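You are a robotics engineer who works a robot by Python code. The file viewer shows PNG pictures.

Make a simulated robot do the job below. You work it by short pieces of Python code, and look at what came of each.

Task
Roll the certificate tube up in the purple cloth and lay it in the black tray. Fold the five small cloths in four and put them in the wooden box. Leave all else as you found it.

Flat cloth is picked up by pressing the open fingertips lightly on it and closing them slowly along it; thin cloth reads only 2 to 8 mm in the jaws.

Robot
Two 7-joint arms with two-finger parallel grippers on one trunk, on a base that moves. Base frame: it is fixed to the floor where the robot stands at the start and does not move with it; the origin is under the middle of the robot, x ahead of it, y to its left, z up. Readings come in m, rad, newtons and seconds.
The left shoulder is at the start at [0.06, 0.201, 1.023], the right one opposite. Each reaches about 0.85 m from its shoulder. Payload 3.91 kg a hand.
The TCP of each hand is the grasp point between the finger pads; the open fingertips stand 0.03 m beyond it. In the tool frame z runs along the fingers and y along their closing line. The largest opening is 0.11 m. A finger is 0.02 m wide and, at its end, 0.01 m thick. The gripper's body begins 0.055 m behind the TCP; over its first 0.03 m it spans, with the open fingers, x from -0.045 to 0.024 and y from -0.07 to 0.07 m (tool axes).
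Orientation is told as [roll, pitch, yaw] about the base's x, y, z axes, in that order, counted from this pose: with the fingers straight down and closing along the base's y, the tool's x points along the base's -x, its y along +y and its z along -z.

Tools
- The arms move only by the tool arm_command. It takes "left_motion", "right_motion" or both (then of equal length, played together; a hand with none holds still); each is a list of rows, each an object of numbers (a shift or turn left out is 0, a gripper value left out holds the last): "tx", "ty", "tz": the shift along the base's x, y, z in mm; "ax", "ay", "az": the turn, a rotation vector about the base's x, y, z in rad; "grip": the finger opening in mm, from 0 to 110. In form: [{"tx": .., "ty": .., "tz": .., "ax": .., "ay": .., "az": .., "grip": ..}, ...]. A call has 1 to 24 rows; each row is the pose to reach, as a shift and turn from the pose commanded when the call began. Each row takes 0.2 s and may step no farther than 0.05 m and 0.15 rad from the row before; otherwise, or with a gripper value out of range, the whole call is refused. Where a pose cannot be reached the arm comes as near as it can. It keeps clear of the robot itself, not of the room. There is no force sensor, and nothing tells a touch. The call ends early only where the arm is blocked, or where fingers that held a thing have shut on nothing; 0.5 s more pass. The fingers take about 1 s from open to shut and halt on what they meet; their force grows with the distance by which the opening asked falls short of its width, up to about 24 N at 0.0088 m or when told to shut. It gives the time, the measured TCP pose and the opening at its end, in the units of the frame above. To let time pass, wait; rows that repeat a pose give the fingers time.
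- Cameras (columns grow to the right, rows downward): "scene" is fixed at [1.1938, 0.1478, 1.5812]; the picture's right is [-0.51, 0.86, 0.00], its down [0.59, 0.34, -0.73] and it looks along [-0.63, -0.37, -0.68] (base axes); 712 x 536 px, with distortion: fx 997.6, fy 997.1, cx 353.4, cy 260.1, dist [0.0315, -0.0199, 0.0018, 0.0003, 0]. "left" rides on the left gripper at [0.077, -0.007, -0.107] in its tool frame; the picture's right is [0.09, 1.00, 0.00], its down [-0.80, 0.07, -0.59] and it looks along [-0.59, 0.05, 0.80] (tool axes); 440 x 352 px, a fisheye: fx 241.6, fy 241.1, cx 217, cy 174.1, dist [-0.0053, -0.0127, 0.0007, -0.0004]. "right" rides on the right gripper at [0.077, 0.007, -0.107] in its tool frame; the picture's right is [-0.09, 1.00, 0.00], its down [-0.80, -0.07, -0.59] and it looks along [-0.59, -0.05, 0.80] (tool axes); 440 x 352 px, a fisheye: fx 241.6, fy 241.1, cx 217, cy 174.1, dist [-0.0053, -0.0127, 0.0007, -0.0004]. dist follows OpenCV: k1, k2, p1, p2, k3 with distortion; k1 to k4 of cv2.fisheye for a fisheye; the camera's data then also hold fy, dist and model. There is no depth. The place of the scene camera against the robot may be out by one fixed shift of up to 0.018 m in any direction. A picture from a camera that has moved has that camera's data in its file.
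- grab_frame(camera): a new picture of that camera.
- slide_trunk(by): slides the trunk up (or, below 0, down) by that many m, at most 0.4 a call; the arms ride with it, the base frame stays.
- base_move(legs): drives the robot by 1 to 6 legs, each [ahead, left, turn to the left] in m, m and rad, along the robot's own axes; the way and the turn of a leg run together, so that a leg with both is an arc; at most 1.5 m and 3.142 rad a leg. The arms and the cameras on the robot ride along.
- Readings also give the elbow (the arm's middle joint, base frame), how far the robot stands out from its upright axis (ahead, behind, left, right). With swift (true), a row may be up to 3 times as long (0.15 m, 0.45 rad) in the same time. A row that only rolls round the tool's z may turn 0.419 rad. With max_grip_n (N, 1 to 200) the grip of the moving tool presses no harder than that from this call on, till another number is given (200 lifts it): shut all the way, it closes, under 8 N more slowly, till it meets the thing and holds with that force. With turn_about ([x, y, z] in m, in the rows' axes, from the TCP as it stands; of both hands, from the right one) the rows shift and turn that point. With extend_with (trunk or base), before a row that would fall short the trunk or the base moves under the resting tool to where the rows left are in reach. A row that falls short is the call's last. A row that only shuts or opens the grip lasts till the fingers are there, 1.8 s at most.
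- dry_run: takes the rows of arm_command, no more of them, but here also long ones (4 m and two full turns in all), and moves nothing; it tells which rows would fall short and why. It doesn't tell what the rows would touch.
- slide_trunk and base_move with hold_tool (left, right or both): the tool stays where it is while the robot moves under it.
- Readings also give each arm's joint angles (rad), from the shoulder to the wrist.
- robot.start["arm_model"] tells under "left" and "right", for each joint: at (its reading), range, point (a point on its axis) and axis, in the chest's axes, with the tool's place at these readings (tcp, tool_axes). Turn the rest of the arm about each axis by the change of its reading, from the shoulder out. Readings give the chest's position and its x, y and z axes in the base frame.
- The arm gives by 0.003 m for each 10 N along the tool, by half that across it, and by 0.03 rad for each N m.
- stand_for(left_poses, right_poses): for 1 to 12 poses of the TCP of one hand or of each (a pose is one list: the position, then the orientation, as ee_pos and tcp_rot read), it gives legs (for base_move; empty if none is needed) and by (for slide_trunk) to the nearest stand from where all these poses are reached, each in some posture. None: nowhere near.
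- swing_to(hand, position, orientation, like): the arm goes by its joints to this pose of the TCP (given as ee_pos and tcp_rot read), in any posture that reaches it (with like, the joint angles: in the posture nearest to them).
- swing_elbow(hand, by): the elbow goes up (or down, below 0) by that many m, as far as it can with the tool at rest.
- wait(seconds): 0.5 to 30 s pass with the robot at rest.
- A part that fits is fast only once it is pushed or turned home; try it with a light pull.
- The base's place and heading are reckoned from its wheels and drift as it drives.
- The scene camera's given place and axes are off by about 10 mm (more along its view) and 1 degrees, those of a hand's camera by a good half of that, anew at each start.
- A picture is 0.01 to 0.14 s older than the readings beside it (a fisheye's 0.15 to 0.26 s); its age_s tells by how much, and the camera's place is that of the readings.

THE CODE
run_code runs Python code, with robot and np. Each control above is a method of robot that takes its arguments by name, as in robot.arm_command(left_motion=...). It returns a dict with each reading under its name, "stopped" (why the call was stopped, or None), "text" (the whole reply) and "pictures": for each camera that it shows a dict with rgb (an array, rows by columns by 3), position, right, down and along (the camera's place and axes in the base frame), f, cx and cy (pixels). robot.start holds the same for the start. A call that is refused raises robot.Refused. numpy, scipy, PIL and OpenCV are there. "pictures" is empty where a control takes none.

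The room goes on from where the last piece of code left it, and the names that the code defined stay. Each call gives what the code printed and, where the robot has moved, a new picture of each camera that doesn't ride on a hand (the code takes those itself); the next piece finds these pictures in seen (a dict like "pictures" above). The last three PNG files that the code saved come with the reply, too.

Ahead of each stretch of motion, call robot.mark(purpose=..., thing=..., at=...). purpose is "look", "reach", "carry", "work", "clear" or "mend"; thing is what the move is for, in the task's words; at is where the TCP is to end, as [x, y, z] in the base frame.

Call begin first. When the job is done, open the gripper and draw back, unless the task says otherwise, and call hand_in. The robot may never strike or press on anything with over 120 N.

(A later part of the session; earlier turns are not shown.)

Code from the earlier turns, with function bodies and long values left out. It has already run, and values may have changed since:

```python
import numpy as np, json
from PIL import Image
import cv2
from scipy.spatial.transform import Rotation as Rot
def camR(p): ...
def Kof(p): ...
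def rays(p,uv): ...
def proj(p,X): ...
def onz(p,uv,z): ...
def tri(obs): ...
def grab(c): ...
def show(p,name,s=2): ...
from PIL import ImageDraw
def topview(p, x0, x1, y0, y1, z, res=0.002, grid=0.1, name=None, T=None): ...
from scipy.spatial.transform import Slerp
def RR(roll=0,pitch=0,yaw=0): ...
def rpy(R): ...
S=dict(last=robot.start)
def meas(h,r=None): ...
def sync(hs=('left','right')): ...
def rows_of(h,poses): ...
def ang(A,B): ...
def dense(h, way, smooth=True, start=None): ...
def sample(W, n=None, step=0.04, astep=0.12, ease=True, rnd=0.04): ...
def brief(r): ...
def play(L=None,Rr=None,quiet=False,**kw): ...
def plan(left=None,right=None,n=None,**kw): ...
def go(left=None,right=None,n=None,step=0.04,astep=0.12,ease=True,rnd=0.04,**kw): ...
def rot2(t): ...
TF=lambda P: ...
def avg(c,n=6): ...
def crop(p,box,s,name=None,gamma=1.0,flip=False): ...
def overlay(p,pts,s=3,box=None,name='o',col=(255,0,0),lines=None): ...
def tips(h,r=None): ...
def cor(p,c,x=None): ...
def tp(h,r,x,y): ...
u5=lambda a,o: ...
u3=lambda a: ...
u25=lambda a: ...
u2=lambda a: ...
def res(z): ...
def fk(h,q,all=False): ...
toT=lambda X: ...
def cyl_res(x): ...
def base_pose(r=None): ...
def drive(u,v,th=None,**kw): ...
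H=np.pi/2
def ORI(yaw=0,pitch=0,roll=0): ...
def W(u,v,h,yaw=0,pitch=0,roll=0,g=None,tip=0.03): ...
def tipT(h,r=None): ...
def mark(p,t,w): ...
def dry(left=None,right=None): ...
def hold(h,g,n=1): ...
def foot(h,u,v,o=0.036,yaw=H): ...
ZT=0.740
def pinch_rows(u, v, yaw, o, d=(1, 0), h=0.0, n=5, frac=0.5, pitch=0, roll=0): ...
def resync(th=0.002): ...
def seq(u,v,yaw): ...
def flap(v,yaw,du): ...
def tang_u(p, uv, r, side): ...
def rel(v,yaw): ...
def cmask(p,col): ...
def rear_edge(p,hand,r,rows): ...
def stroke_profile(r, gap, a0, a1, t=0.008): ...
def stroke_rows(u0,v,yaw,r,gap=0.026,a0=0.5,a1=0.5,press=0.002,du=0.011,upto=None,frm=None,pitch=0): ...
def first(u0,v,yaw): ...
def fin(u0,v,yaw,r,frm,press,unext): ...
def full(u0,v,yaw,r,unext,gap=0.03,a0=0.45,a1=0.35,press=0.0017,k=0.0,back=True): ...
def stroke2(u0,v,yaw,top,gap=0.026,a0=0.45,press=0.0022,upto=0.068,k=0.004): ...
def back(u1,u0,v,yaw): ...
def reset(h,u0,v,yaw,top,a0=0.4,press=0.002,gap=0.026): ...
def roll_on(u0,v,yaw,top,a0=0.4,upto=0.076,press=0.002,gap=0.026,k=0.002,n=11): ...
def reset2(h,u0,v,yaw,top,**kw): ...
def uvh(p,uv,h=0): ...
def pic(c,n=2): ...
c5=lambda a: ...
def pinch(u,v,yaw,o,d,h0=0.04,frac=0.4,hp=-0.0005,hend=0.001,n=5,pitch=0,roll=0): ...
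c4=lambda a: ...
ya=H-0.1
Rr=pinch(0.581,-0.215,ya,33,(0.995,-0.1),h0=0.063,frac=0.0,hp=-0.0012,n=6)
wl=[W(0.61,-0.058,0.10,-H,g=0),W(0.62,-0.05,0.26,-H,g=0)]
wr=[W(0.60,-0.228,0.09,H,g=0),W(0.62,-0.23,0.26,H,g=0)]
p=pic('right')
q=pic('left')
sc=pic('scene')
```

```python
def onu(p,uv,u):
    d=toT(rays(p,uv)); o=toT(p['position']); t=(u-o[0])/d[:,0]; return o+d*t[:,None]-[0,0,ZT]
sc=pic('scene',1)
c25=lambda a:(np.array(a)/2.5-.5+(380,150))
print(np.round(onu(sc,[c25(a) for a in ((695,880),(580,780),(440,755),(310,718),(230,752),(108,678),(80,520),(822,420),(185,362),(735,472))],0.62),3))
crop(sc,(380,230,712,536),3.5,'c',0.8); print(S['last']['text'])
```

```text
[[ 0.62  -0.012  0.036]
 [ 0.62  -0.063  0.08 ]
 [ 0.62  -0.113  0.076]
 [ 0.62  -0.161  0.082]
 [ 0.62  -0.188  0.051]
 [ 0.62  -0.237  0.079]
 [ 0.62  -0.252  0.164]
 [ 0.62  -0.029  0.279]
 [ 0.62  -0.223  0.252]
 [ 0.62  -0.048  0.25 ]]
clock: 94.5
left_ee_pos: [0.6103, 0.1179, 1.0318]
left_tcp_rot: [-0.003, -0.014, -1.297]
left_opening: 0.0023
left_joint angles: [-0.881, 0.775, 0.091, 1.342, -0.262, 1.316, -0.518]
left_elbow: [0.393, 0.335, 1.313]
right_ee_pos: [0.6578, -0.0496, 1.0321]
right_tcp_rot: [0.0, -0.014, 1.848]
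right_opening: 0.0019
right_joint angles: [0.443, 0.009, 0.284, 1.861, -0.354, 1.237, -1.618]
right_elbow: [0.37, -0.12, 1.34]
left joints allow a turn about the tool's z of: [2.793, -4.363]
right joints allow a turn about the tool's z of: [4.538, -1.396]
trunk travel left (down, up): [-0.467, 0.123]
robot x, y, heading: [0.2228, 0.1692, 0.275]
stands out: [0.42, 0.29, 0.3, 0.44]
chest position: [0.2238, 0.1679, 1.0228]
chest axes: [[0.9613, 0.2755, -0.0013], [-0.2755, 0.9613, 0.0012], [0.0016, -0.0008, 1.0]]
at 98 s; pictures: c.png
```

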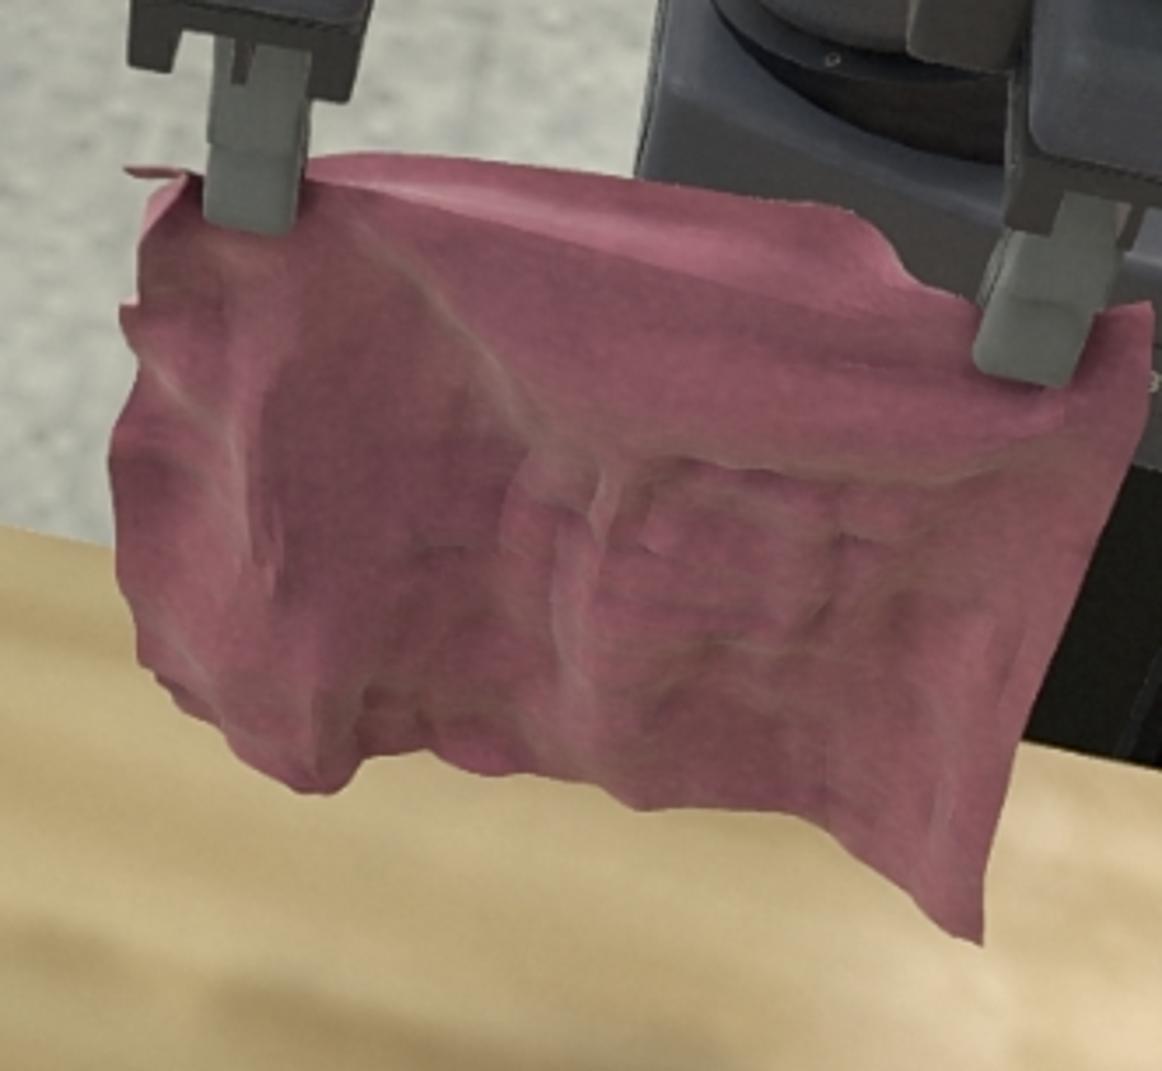

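```python
mark('work','spread the pink cloth',W(0.63,-0.222,0.26,H))
r=play(L=[W(0.625,-0.056,0.26,-H,g=0),W(0.63,-0.057,0.26,-H,g=0)],Rr=[W(0.625,-0.225,0.26,H,g=0),W(0.63,-0.224,0.26,H,g=0)])
print(tipT('left'),tipT('right'))
p=pic('right'); q=pic('left'); show(p,'a',2); show(q,'b',2); sc=pic('scene',1); crop(sc,(380,230,712,536),3.5,'c',0.8)
```

```text
t=98.7 stop=None
 left: [0.6219 0.116  1.0304] rpy [-0.004 -0.002 -1.295] open 2.3 err [ 0.1 -0.2  0.4]
 right: [ 0.6667 -0.0436  1.0308] rpy [ 0.    -0.005  1.845] open 1.9 err [-0.5  0.9  0.8]
[ 0.62991172 -0.05729381  0.2604003 ] [ 0.62980955 -0.22285208  0.26080037]
at 100 s; pictures: scene, a.png, b.png, c.png
```

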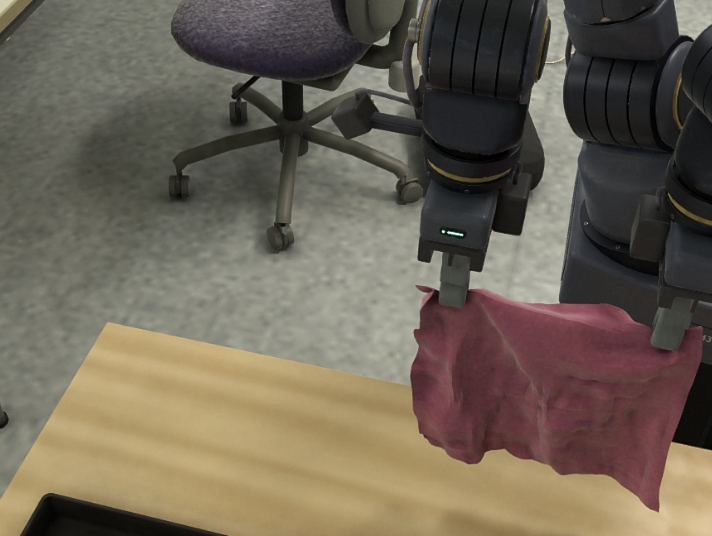

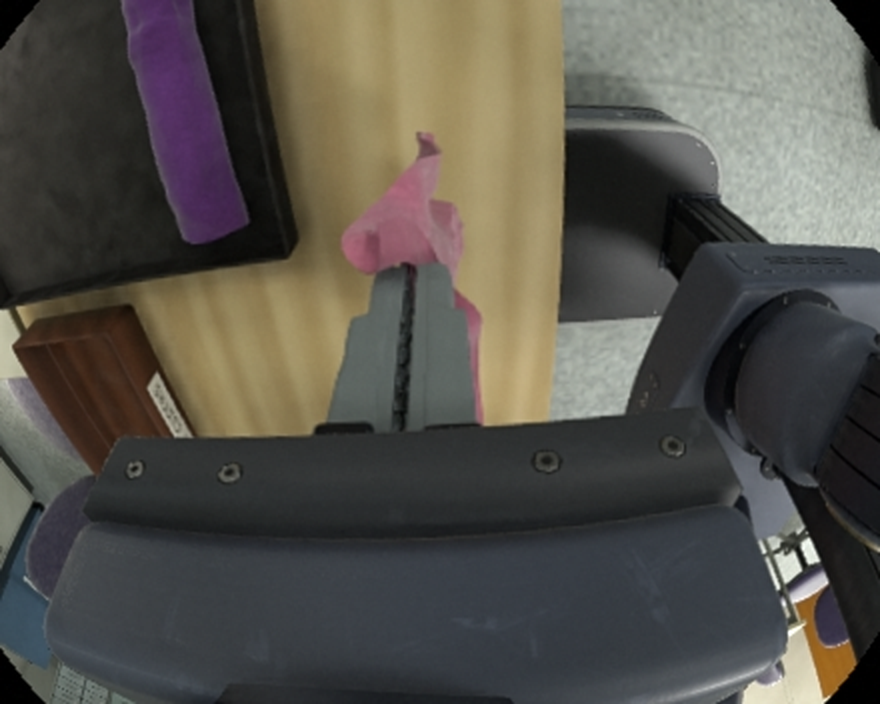

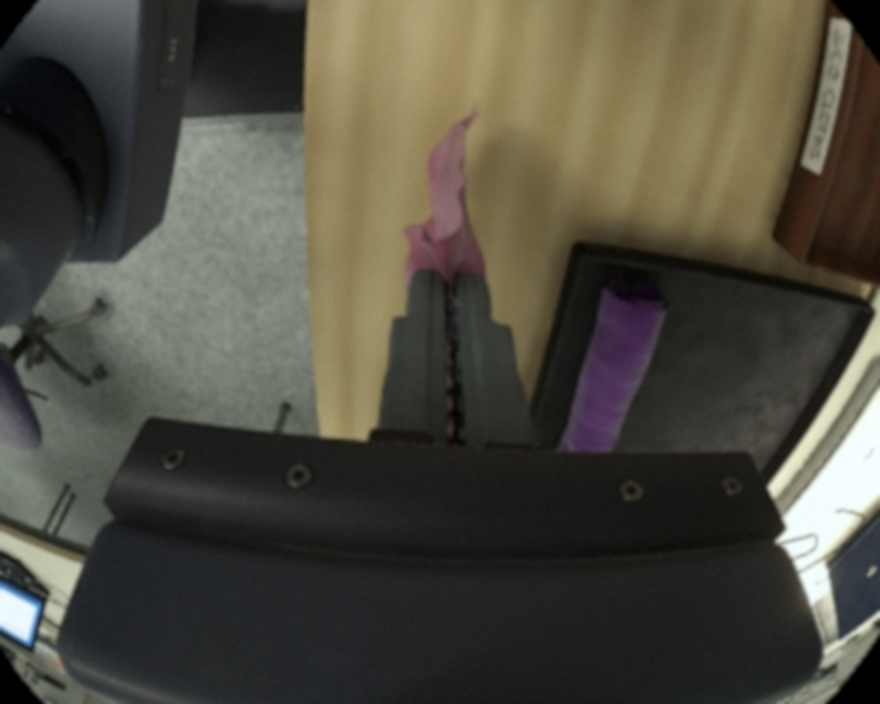

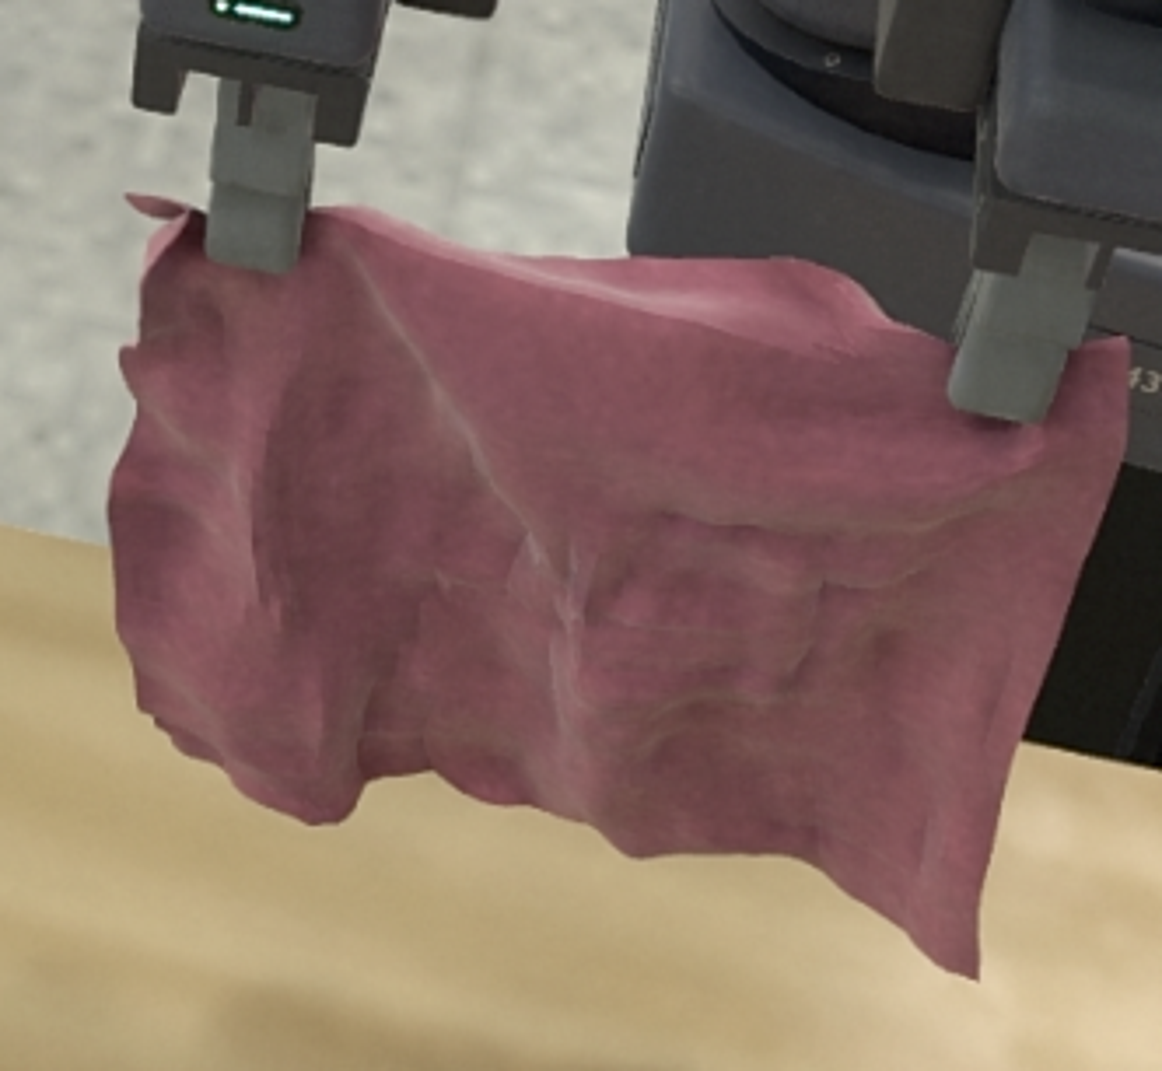

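```python
def two(pts,vl,vr,g=None,yl=-H,yr=H,rl=0,rr=0):
    # pts: (u,dv,h,pitch)
    return [W(u,vl+dv,h,yl,p,rl,g=g) for u,dv,h,p in pts],[W(u,vr+dv,h,yr,p,rr,g=g) for u,dv,h,p in pts]
wl,wr=two([(0.74,-0.07,0.27,-0.05),(0.87,0,0.265,-0.15),(0.87,0,0.215,-0.15),(0.76,0,0.10,-0.1),(0.66,0,0.025,-0.05),(0.595,0,0.006,0)],0.186,0.018,g=0)
t=dry(left=wl,right=wr); print(t)
mark('work','spread the pink cloth',wr[-1])
L,Rr=plan(wl,wr,step=0.035,rnd=0.025)
r=play(L,Rr)
p=pic('right'); q=pic('left'); show(p,'a',2); show(q,'b',2)
```

```text
every row is in reach
t=106.4 stop=None
 left: [0.5214 0.341  0.7766] rpy [ 0.     0.    -1.297] open 2.3 err [-0.7  0.4  0.6]
 right: [0.5681 0.1802 0.7763] rpy [ 0.002 -0.007  1.843] open 1.9 err [0.3 1.3 0.3]
at 106 s; pictures: scene, a.png, b.png
```

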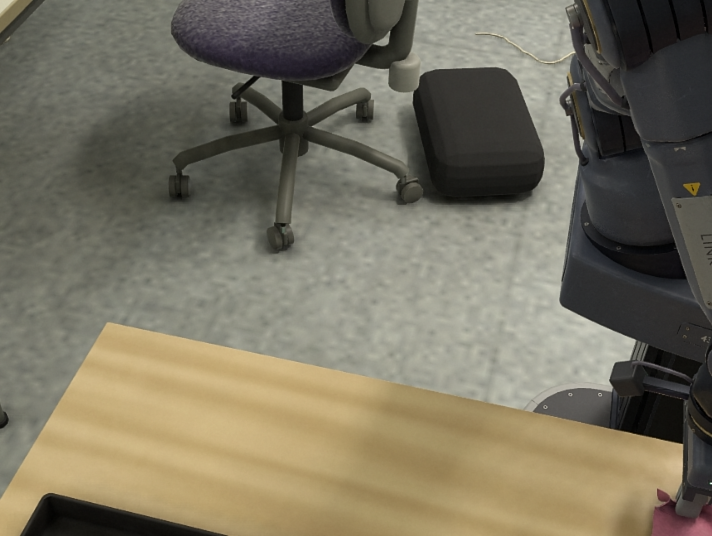

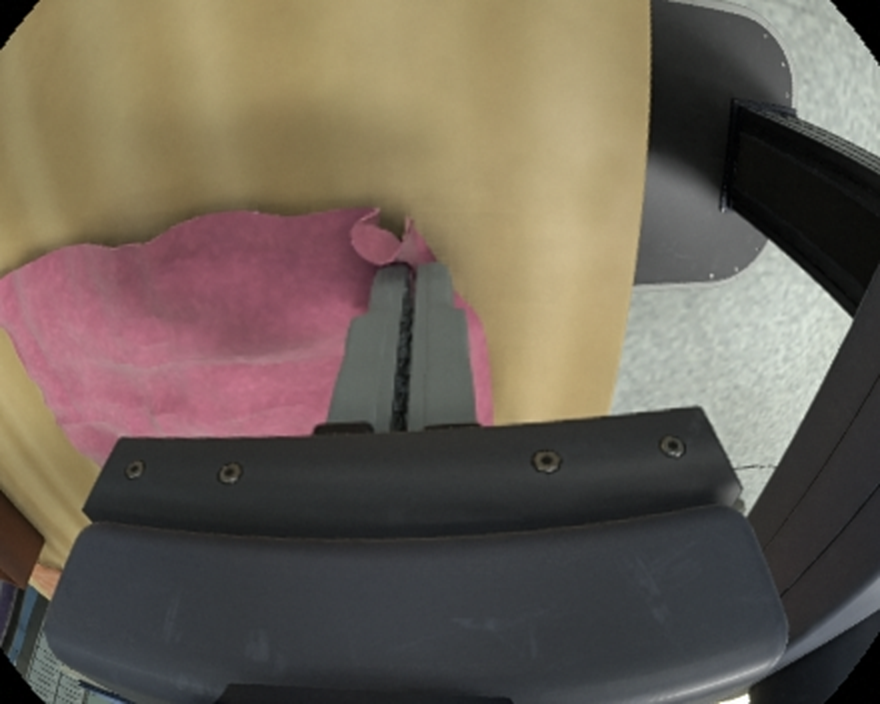

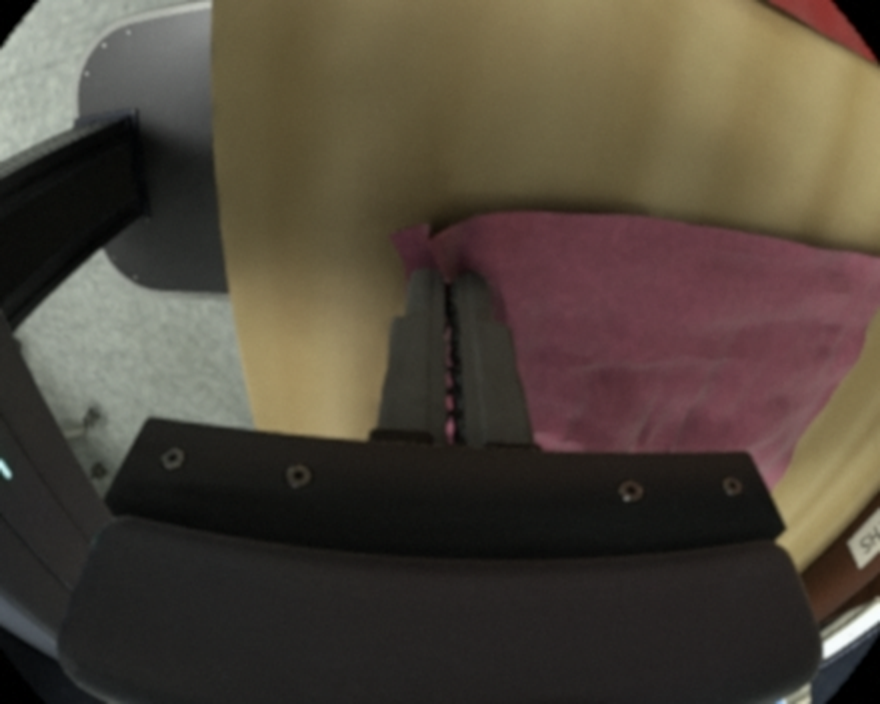

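```python
def gam(p,g): 
    q=dict(p); q['rgb']=((p['rgb']/255.)**g*255).astype(np.uint8); return q
def both(u0,u1,v0,v1,h=0.002,res=0.0005,ps=None,names='ab'):
    ps=ps or (pic('right',3),pic('left',3))
    topview(ps[0],u0,u1,v0,v1,ZT+h,res=res,grid=0.05,name=names[0],T=TF); topview(gam(ps[1],0.75),u0,u1,v0,v1,ZT+h,res=res,grid=0.05,name=names[1],T=TF); return ps
p,q=both(0.53,0.88,-0.08,0.3)
```

```text
at 106 s; pictures: a.png, b.png
```

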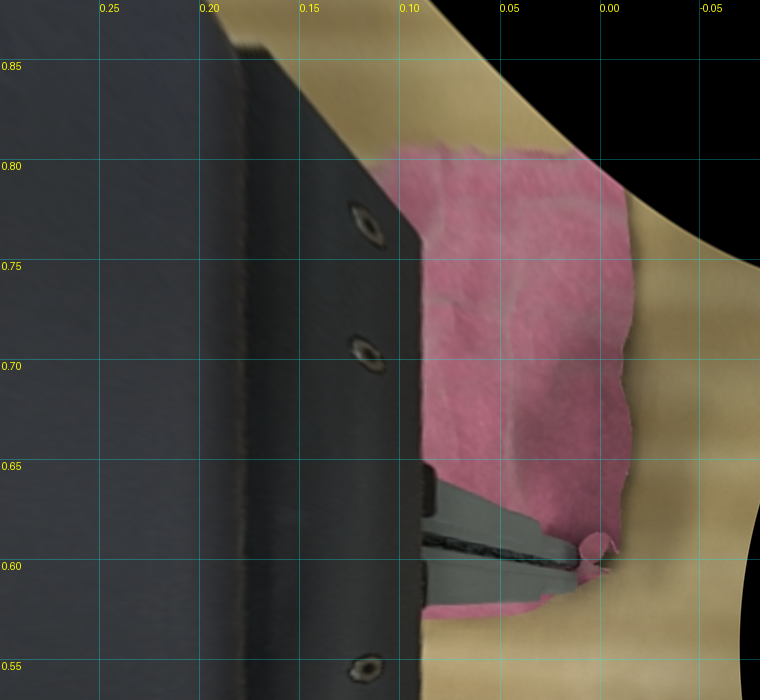

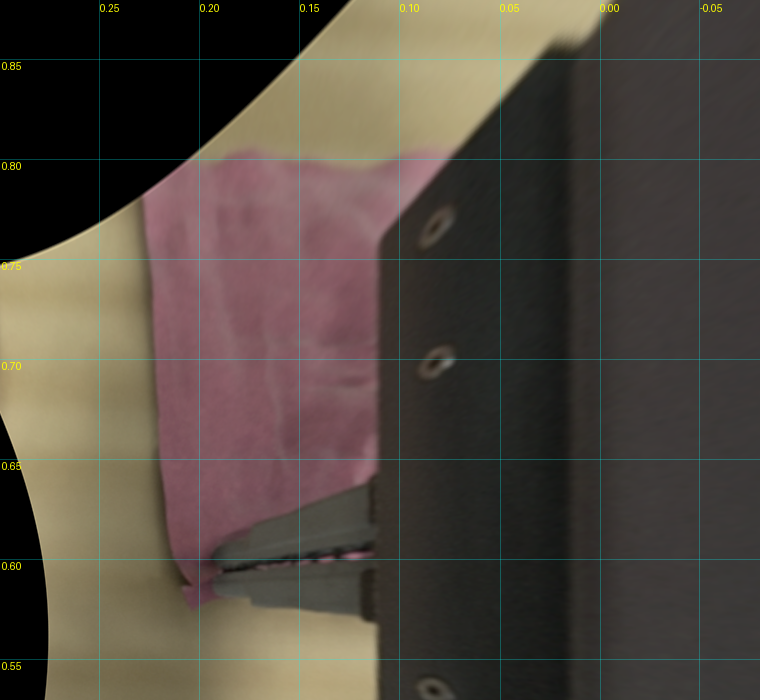

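```python
def arc(u0,u1,v0,v1,yaw,peak,p1=0.7,h0=0.004,h1=0.011,n=10,p0=0.0):
    out=[]
    for i in range(1,n+1):
        t=i/n; a=np.pi*t; f=(1-np.cos(a))/2; f=0.75*f+0.25*t
        out.append(W(u0+(u1-u0)*f,v0+(v1-v0)*f,h0+(h1-h0)*t+peak*np.sin(a),yaw,p0+(p1-p0)*t,g=0))
    return out
def release(u,v,yaw,p=0.7,h=0.011,g=20):
    dz=g/2000*np.sin(p)
    return [W(u,v,h+0.002,yaw,p,g=g),W(u+0.001,v,h+dz,yaw,p,g=g),W(u+0.004,v,h+dz,yaw,p,g=g),W(u+0.016,v,h+dz+0.001,yaw,p,g=g),W(u+0.032,v,h+dz+0.004,yaw,p-0.05,g=g),W(u+0.048,v,h+dz+0.022,yaw,p-0.15,g=g)]
L=arc(0.595,0.760,0.186,0.189,-H,0.062); Rr=arc(0.595,0.762,0.018,0.020,H,0.062)
t=dry(left=L+release(0.760,0.189,-H),right=Rr+release(0.762,0.02,H)); print(t)
mark('work','fold the pink cloth in half',Rr[-1])
r=play(L,Rr)
p=pic('right'); q=pic('left'); show(p,'a',2); show(q,'b',2)
```

```text
every row is in reach
t=109.0 stop=None
 left: [0.6981 0.3934 0.7745] rpy [-0.7   -0.002 -1.291] open 2.3 err [-0.6 -0.1  0.6]
 right: [0.7464 0.2327 0.7743] rpy [ 0.7   -0.004  1.843] open 1.9 err [-0.1  1.3  0.4]
at 109 s; pictures: scene, a.png, b.png
```

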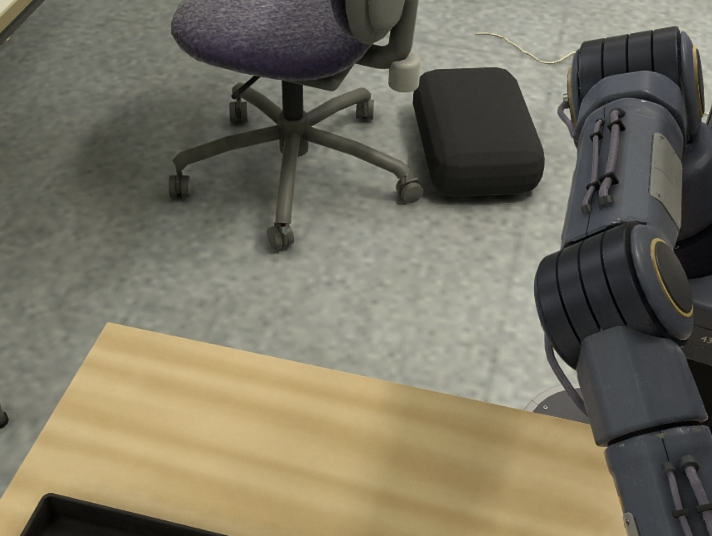

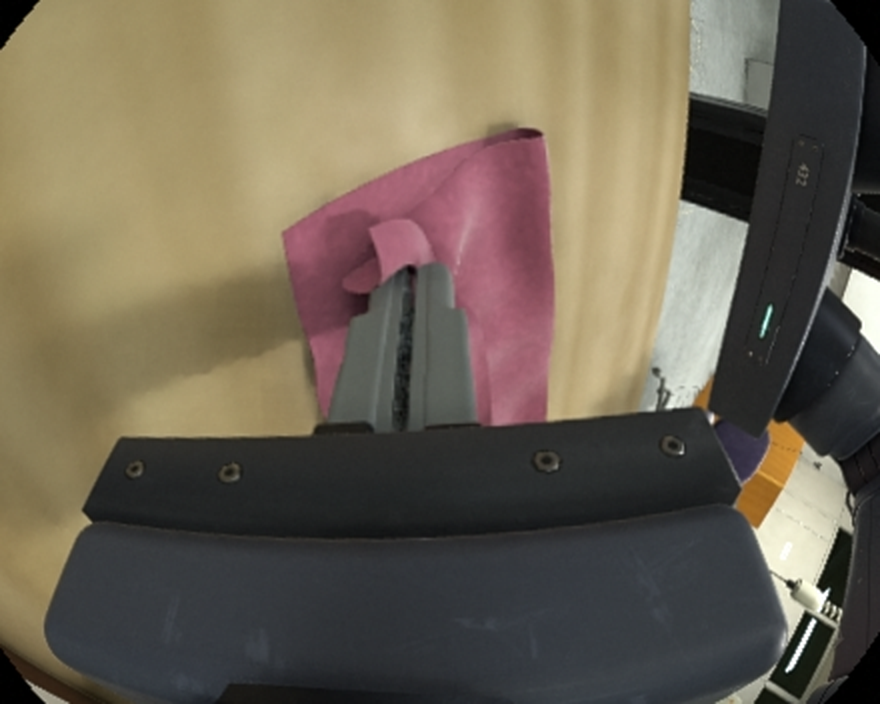

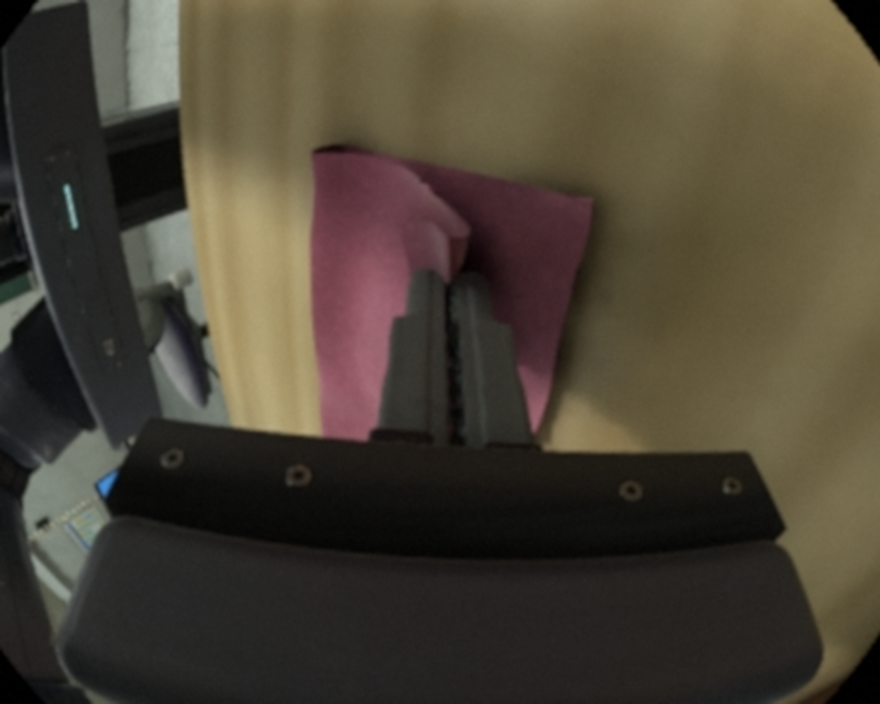

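```python
print(uvh(p,[u2((283,232)),u2((322,420)),u2((543,133)),u2((547,420))],0.003),uvh(q,[u2((593,198)),u2((540,425)),u2((313,150))],0.003))
mark('clear','pink cloth',W(0.81,0.02,0.04,H))
L=release(0.760,0.189,-H); Rr=release(0.762,0.02,H)
r=play(L,Rr,quiet=True)
wl=[W(0.80,0.20,0.09,-H+0.2,0.35,g=30),W(0.745,0.215,0.12,0,0,g=40)]; wr=[W(0.80,0.0,0.09,H,0.35,g=30),W(0.745,-0.04,0.17,H,0,g=60)]
mark('reach','left end of the pink cloth',W(0.74,0.2,0.0,0))
def slow(X,k=0.12):
    # split the last step so that the arm has all but come to rest at the end
    if not X: return X
    a,b=X[-2],X[-1]; R=Slerp([0,1],Rot.from_matrix(np.array([a[1],b[1]])))([1-k]).as_matrix()[0]
    return X[:-1]+[(a[0]*k+b[0]*(1-k),R,b[2]),b]
def gos(left=None,right=None,**kw):
    L,Rr=plan(left,right,**{**dict(step=0.04,astep=0.125,rnd=0.025),**kw}); return play(slow(L),slow(Rr))
r=gos(wl,wr)
p,q=both(0.62,0.88,-0.08,0.3,res=0.0004); show(p,'c',2.5)
```

```text
[[ 0.7982 -0.0111]
 [ 0.8032  0.058 ]
 [ 0.6862 -0.0169]
 [ 0.6745  0.1508]] [[0.7974 0.2331]
 [0.8001 0.1538]
 [0.6802 0.2212]]
t=114.6 stop=None
 left: [0.6584 0.4092 0.8903] rpy [-0.002  0.     0.277] open 40.3 err [-0.2 -0.   0.3]
 right: [0.7284 0.1645 0.9403] rpy [0.    0.    1.845] open 58.9 err [0.5 0.7 0.3]
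at 115 s; pictures: scene, a.png, b.png, c.png
```

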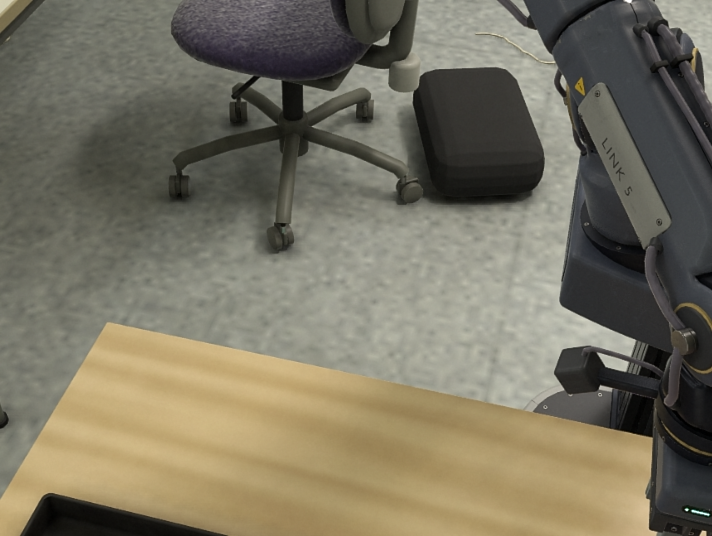

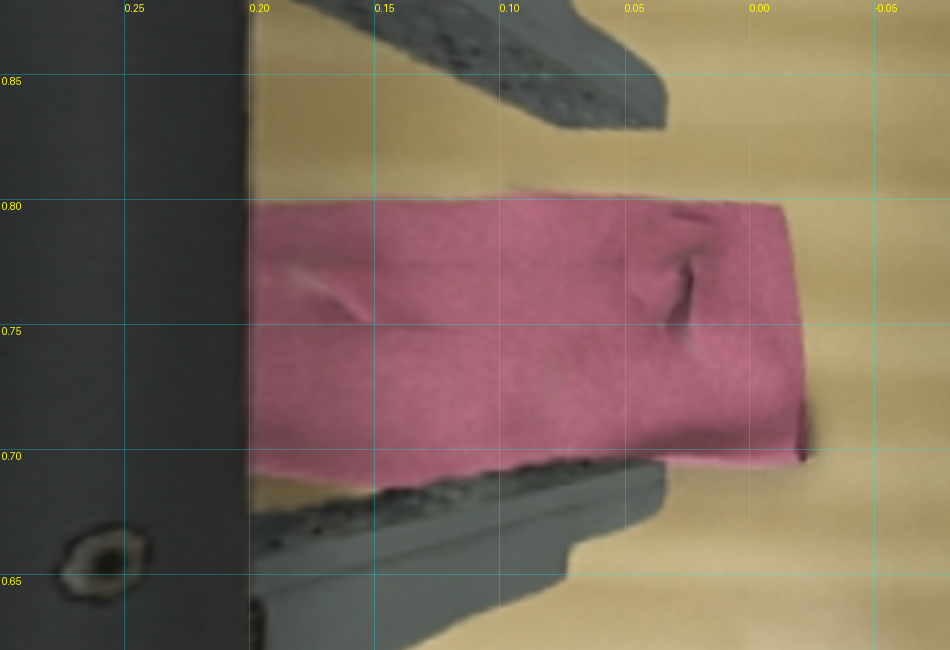

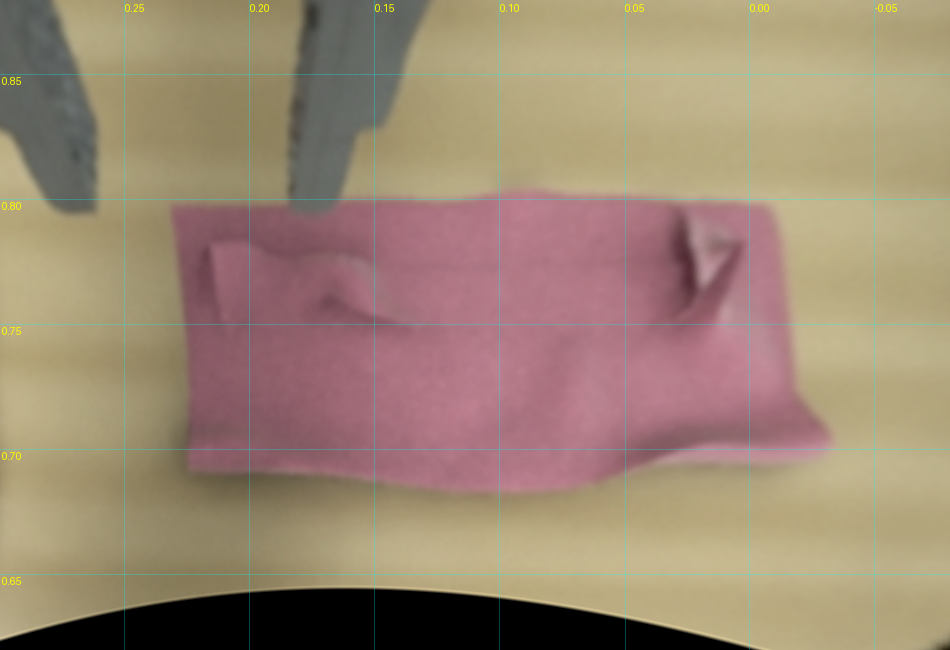

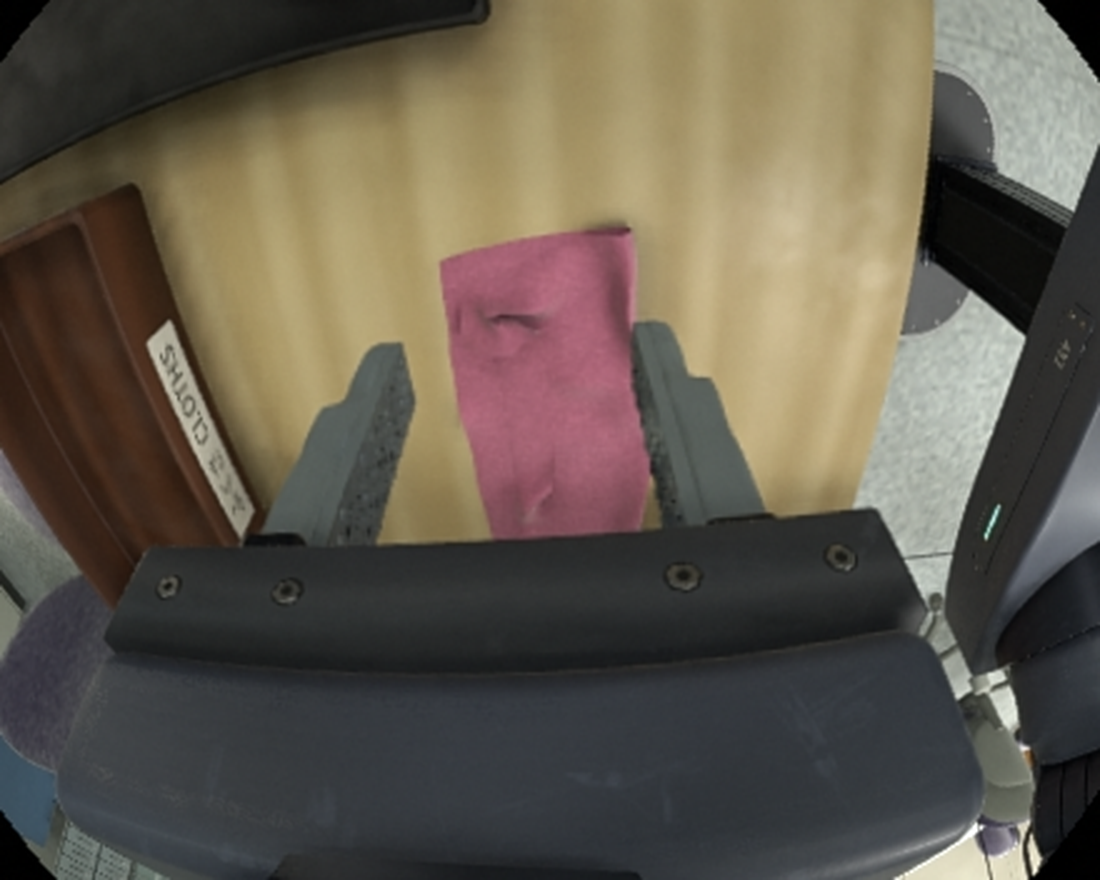

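```python
def enh(p,u0,u1,v0,v1,col,name,h=0.003,res=0.00028,k=4.0):
    I=np.array(topview(p,u0,u1,v0,v1,ZT+h,res=res,grid=None,T=TF))
    m=cmask(dict(rgb=I),col); g=I.astype(float).sum(2)/3
    mm=cv2.erode(m.astype(np.uint8),np.ones((9,9))).astype(float)
    bg=cv2.GaussianBlur(g*mm,(0,0),45)/np.maximum(cv2.GaussianBlur(mm,(0,0),45),1e-3)
    e=np.clip(128+(g/np.maximum(bg,1)-1)*k*128,0,255); out=np.where(m[...,None],np.dstack([e]*3),I*0.5).astype(np.uint8)
    J=Image.fromarray(out); d=ImageDraw.Draw(J,'RGBA')
    for x in np.arange(np.ceil(u0/0.02)*0.02,u1,0.02): y=(u1-x)/res; d.line([(0,y),(25,y)],fill=(0,255,255,255)); d.text((2,y),f'{x:.2f}',fill=(255,255,0,255))
    for y in np.arange(np.ceil(v0/0.02)*0.02,v1,0.02): x=(v1-y)/res; d.line([(x,0),(x,25)],fill=(0,255,255,255)); d.text((x,2),f'{y:.2f}',fill=(255,255,0,255))
    J.save(name+'.png')
p=pic('right',16); q=pic('left',16)
enh(p,0.66,0.83,-0.05,0.25,'pink','a',k=6); enh(q,0.66,0.83,-0.05,0.25,'pink','b',k=6)
```

```text
at 115 s; pictures: a.png, b.png
```

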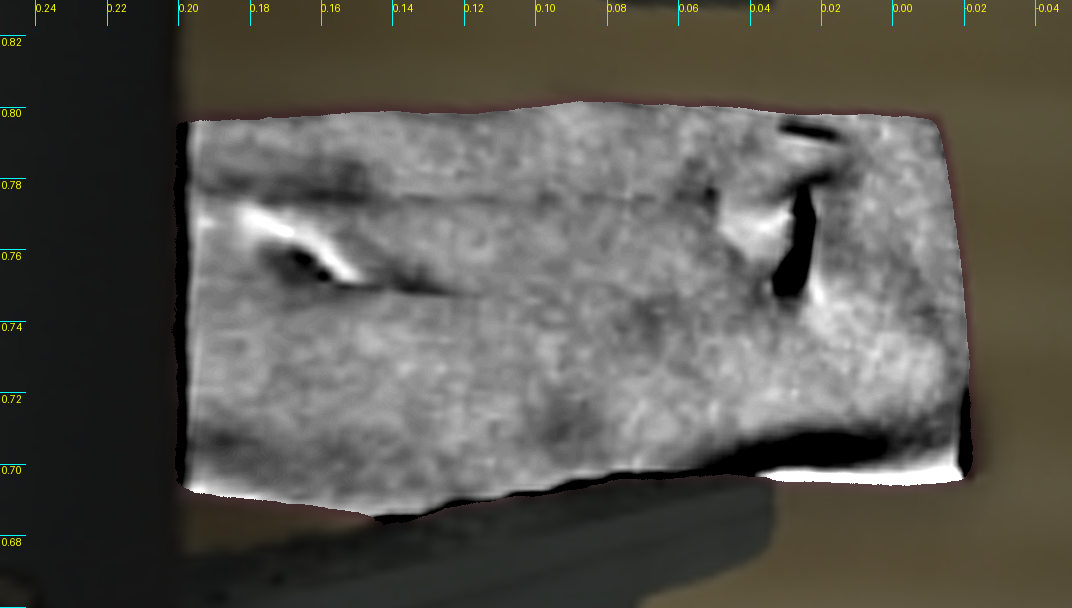

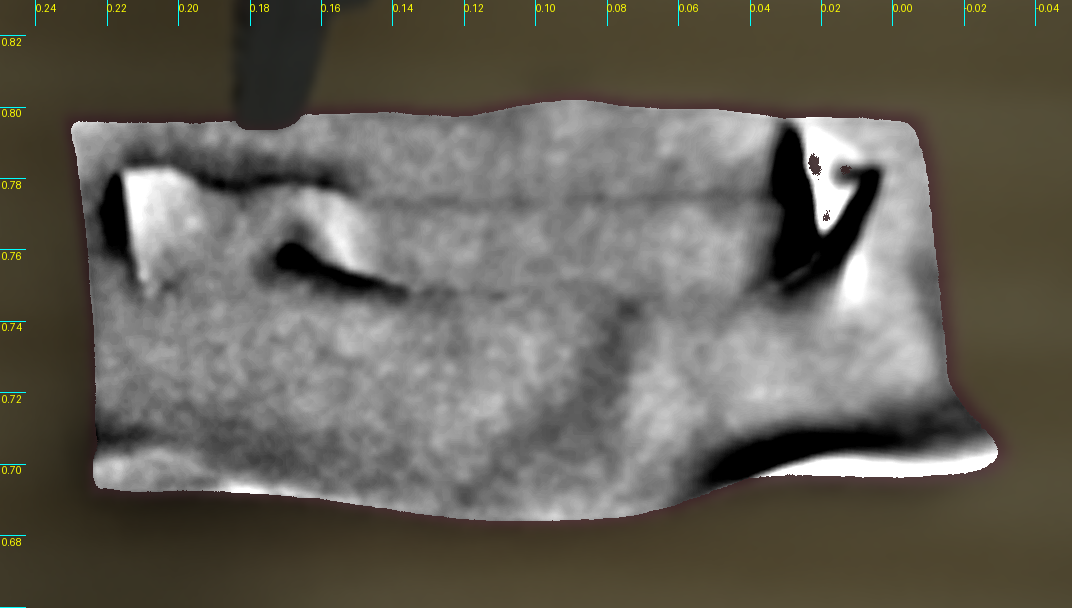

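```python
def spread(un,v,yaw,d,gmax=62,h=0.001,n=7,lift=0.005,g0=2):
    # near finger stays at (un,v); the far one strokes along d and eases up at the end
    out=[]; gs=[g0+(gmax-g0)*i/n for i in range(n+1)]
    for i in range(n+2):
        gc=gs[min(i,n)]; ga=gs[max(0,i-1)]; s=ga/2000+0.005; e=max(0,(ga/gmax-0.45)/0.55)*lift
        tilt=-e/(2*s); out.append(W(un+d[0]*s,v+d[1]*s,h+e/2,yaw,tilt*d[0],-tilt*d[1],g=gc))
    return out
dl=(0.99,0.14); dr=(0.94,-0.34); yl=-H+0.14; yr=H-0.347
sl=spread(0.742,0.198,yl,dl); sr=spread(0.742,0.046,yr,dr)
up=lambda w,dz,g=None:(w[0]+[0,0,dz],w[1],w[2] if g is None else g)
mark('mend','smooth the hem of the pink cloth',sl[0])
L,Rr=plan([up(sl[0],0.07),up(sl[0],0.02)],[up(sr[0],0.07),up(sr[0],0.02)],step=0.04,astep=0.14,rnd=0.02)
L+=[up(sl[0],0.006),up(sl[0],0.001)]+sl+[up(sl[-1],0.015),up(sl[-1],0.05),up(sl[-1],0.085),up(sl[-1],0.09)]
Rr+=[up(sr[0],0.006),up(sr[0],0.001)]+sr+[up(sr[-1],0.015),up(sr[-1],0.05),up(sr[-1],0.085),up(sr[-1],0.09)]
r=play(L,Rr)
p=pic('right',12); q=pic('left',12)
enh(p,0.66,0.83,-0.05,0.25,'pink','a',k=5); enh(q,0.66,0.83,-0.05,0.25,'pink','b',k=5); show(p,'c',2.5)
```

```text
t=126.6 stop=None
 left: [0.6918 0.4052 0.8646] rpy [ 0.065 -0.005 -1.157] open 62.3 err [ 0.4 -0.5  1.2]
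 right: [0.7355 0.244  0.8631] rpy [-0.066 -0.003  1.496] open 61.9 err [ 0.1  0.7 -0.3]
at 127 s; pictures: scene, a.png, b.png, c.png
```

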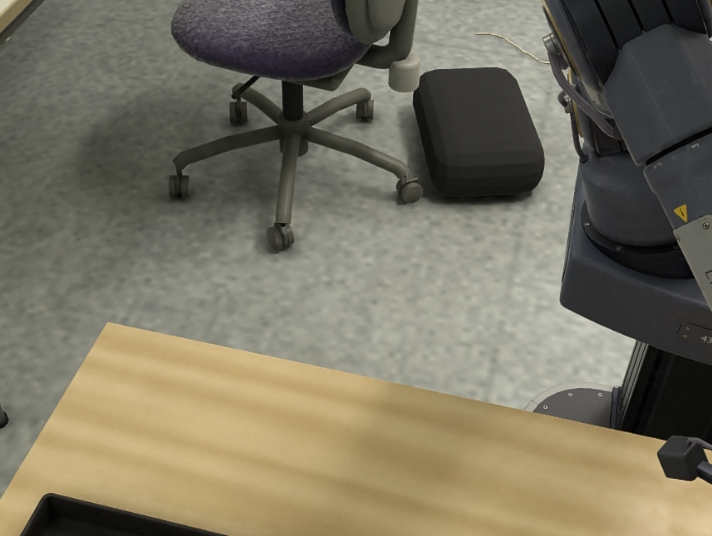

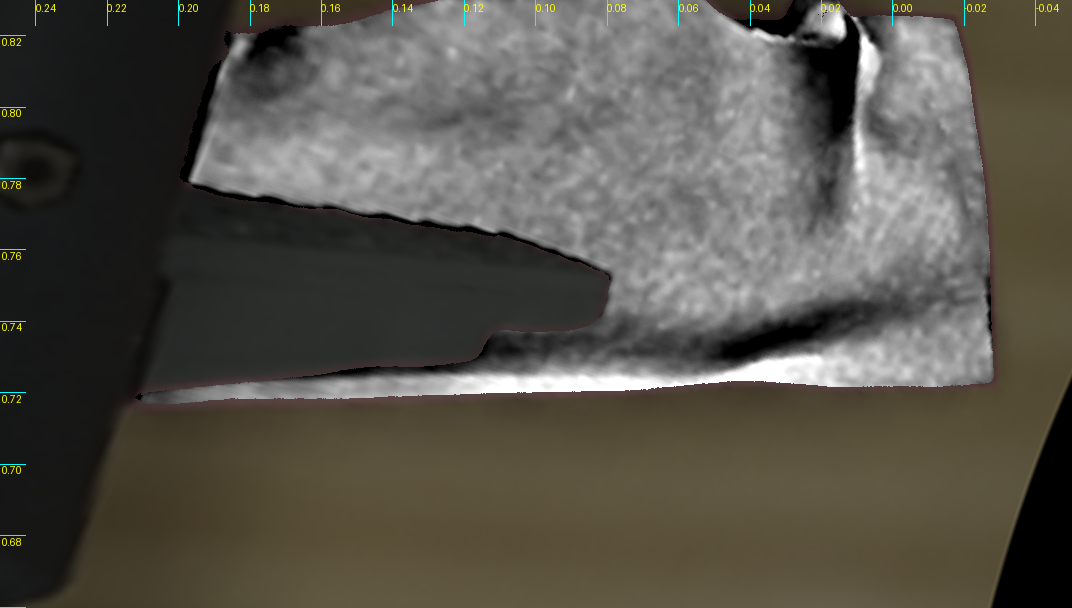

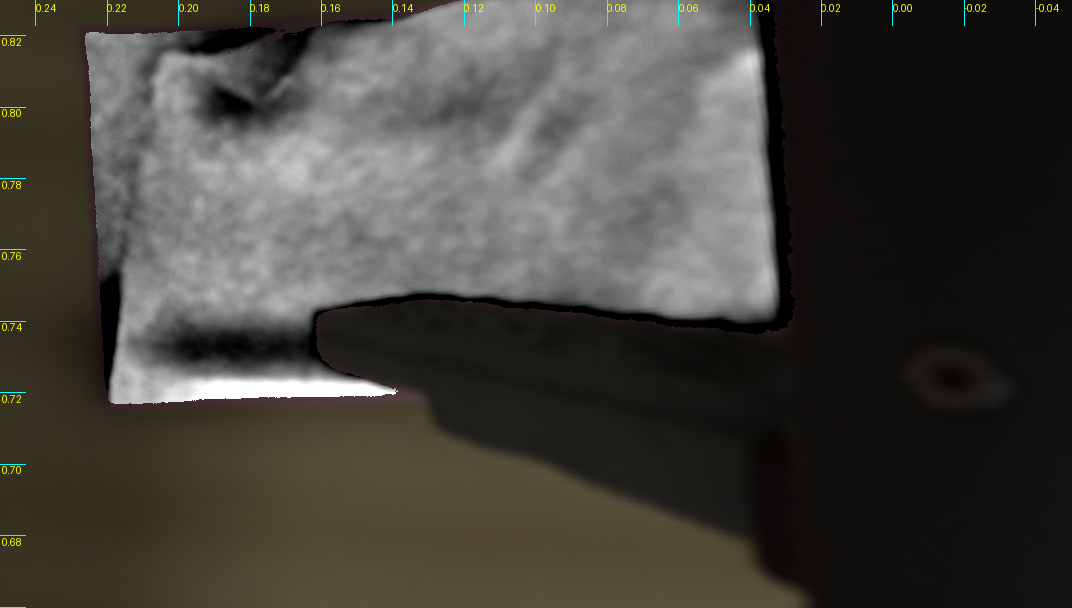

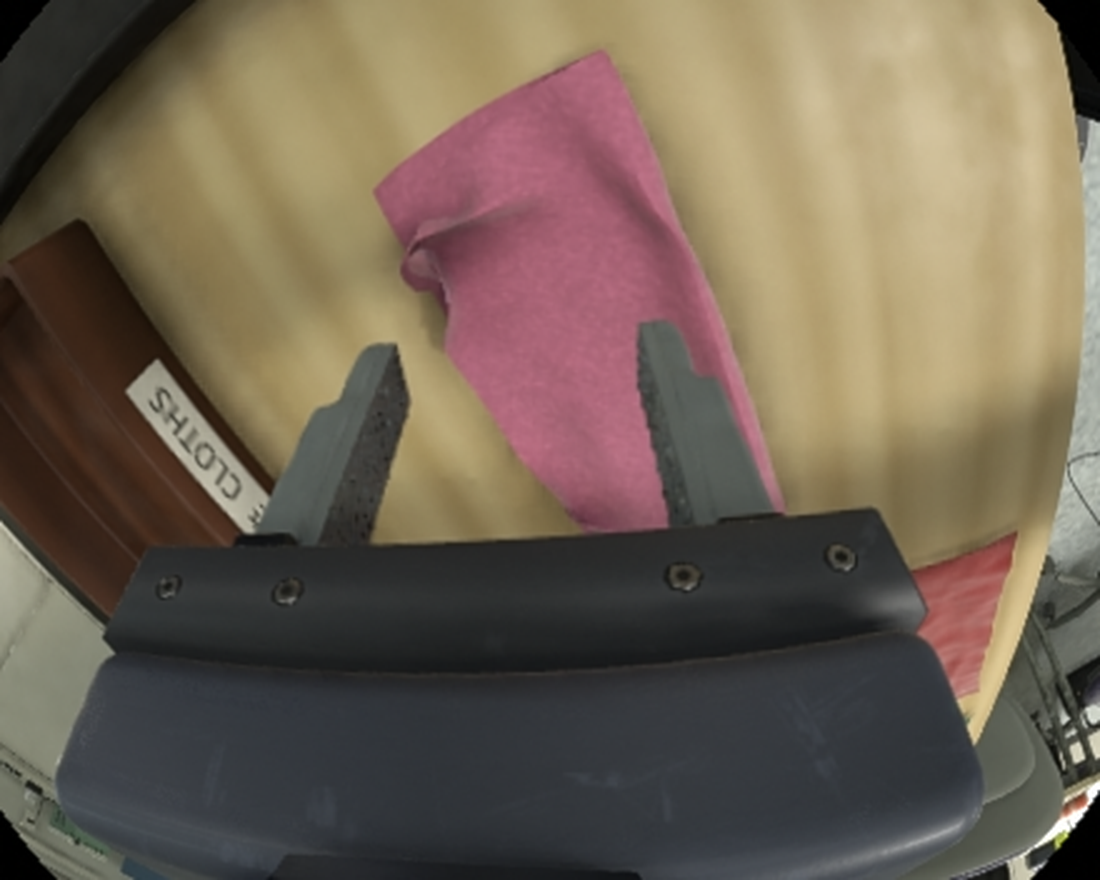

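```python
enh(p,0.69,0.86,-0.05,0.25,'pink','a',k=4); enh(q,0.69,0.86,-0.05,0.25,'pink','b',k=4); crop(p,(135,55,235,155),9,'c',0.9)
```

```text
at 127 s; pictures: a.png, b.png, c.png
```

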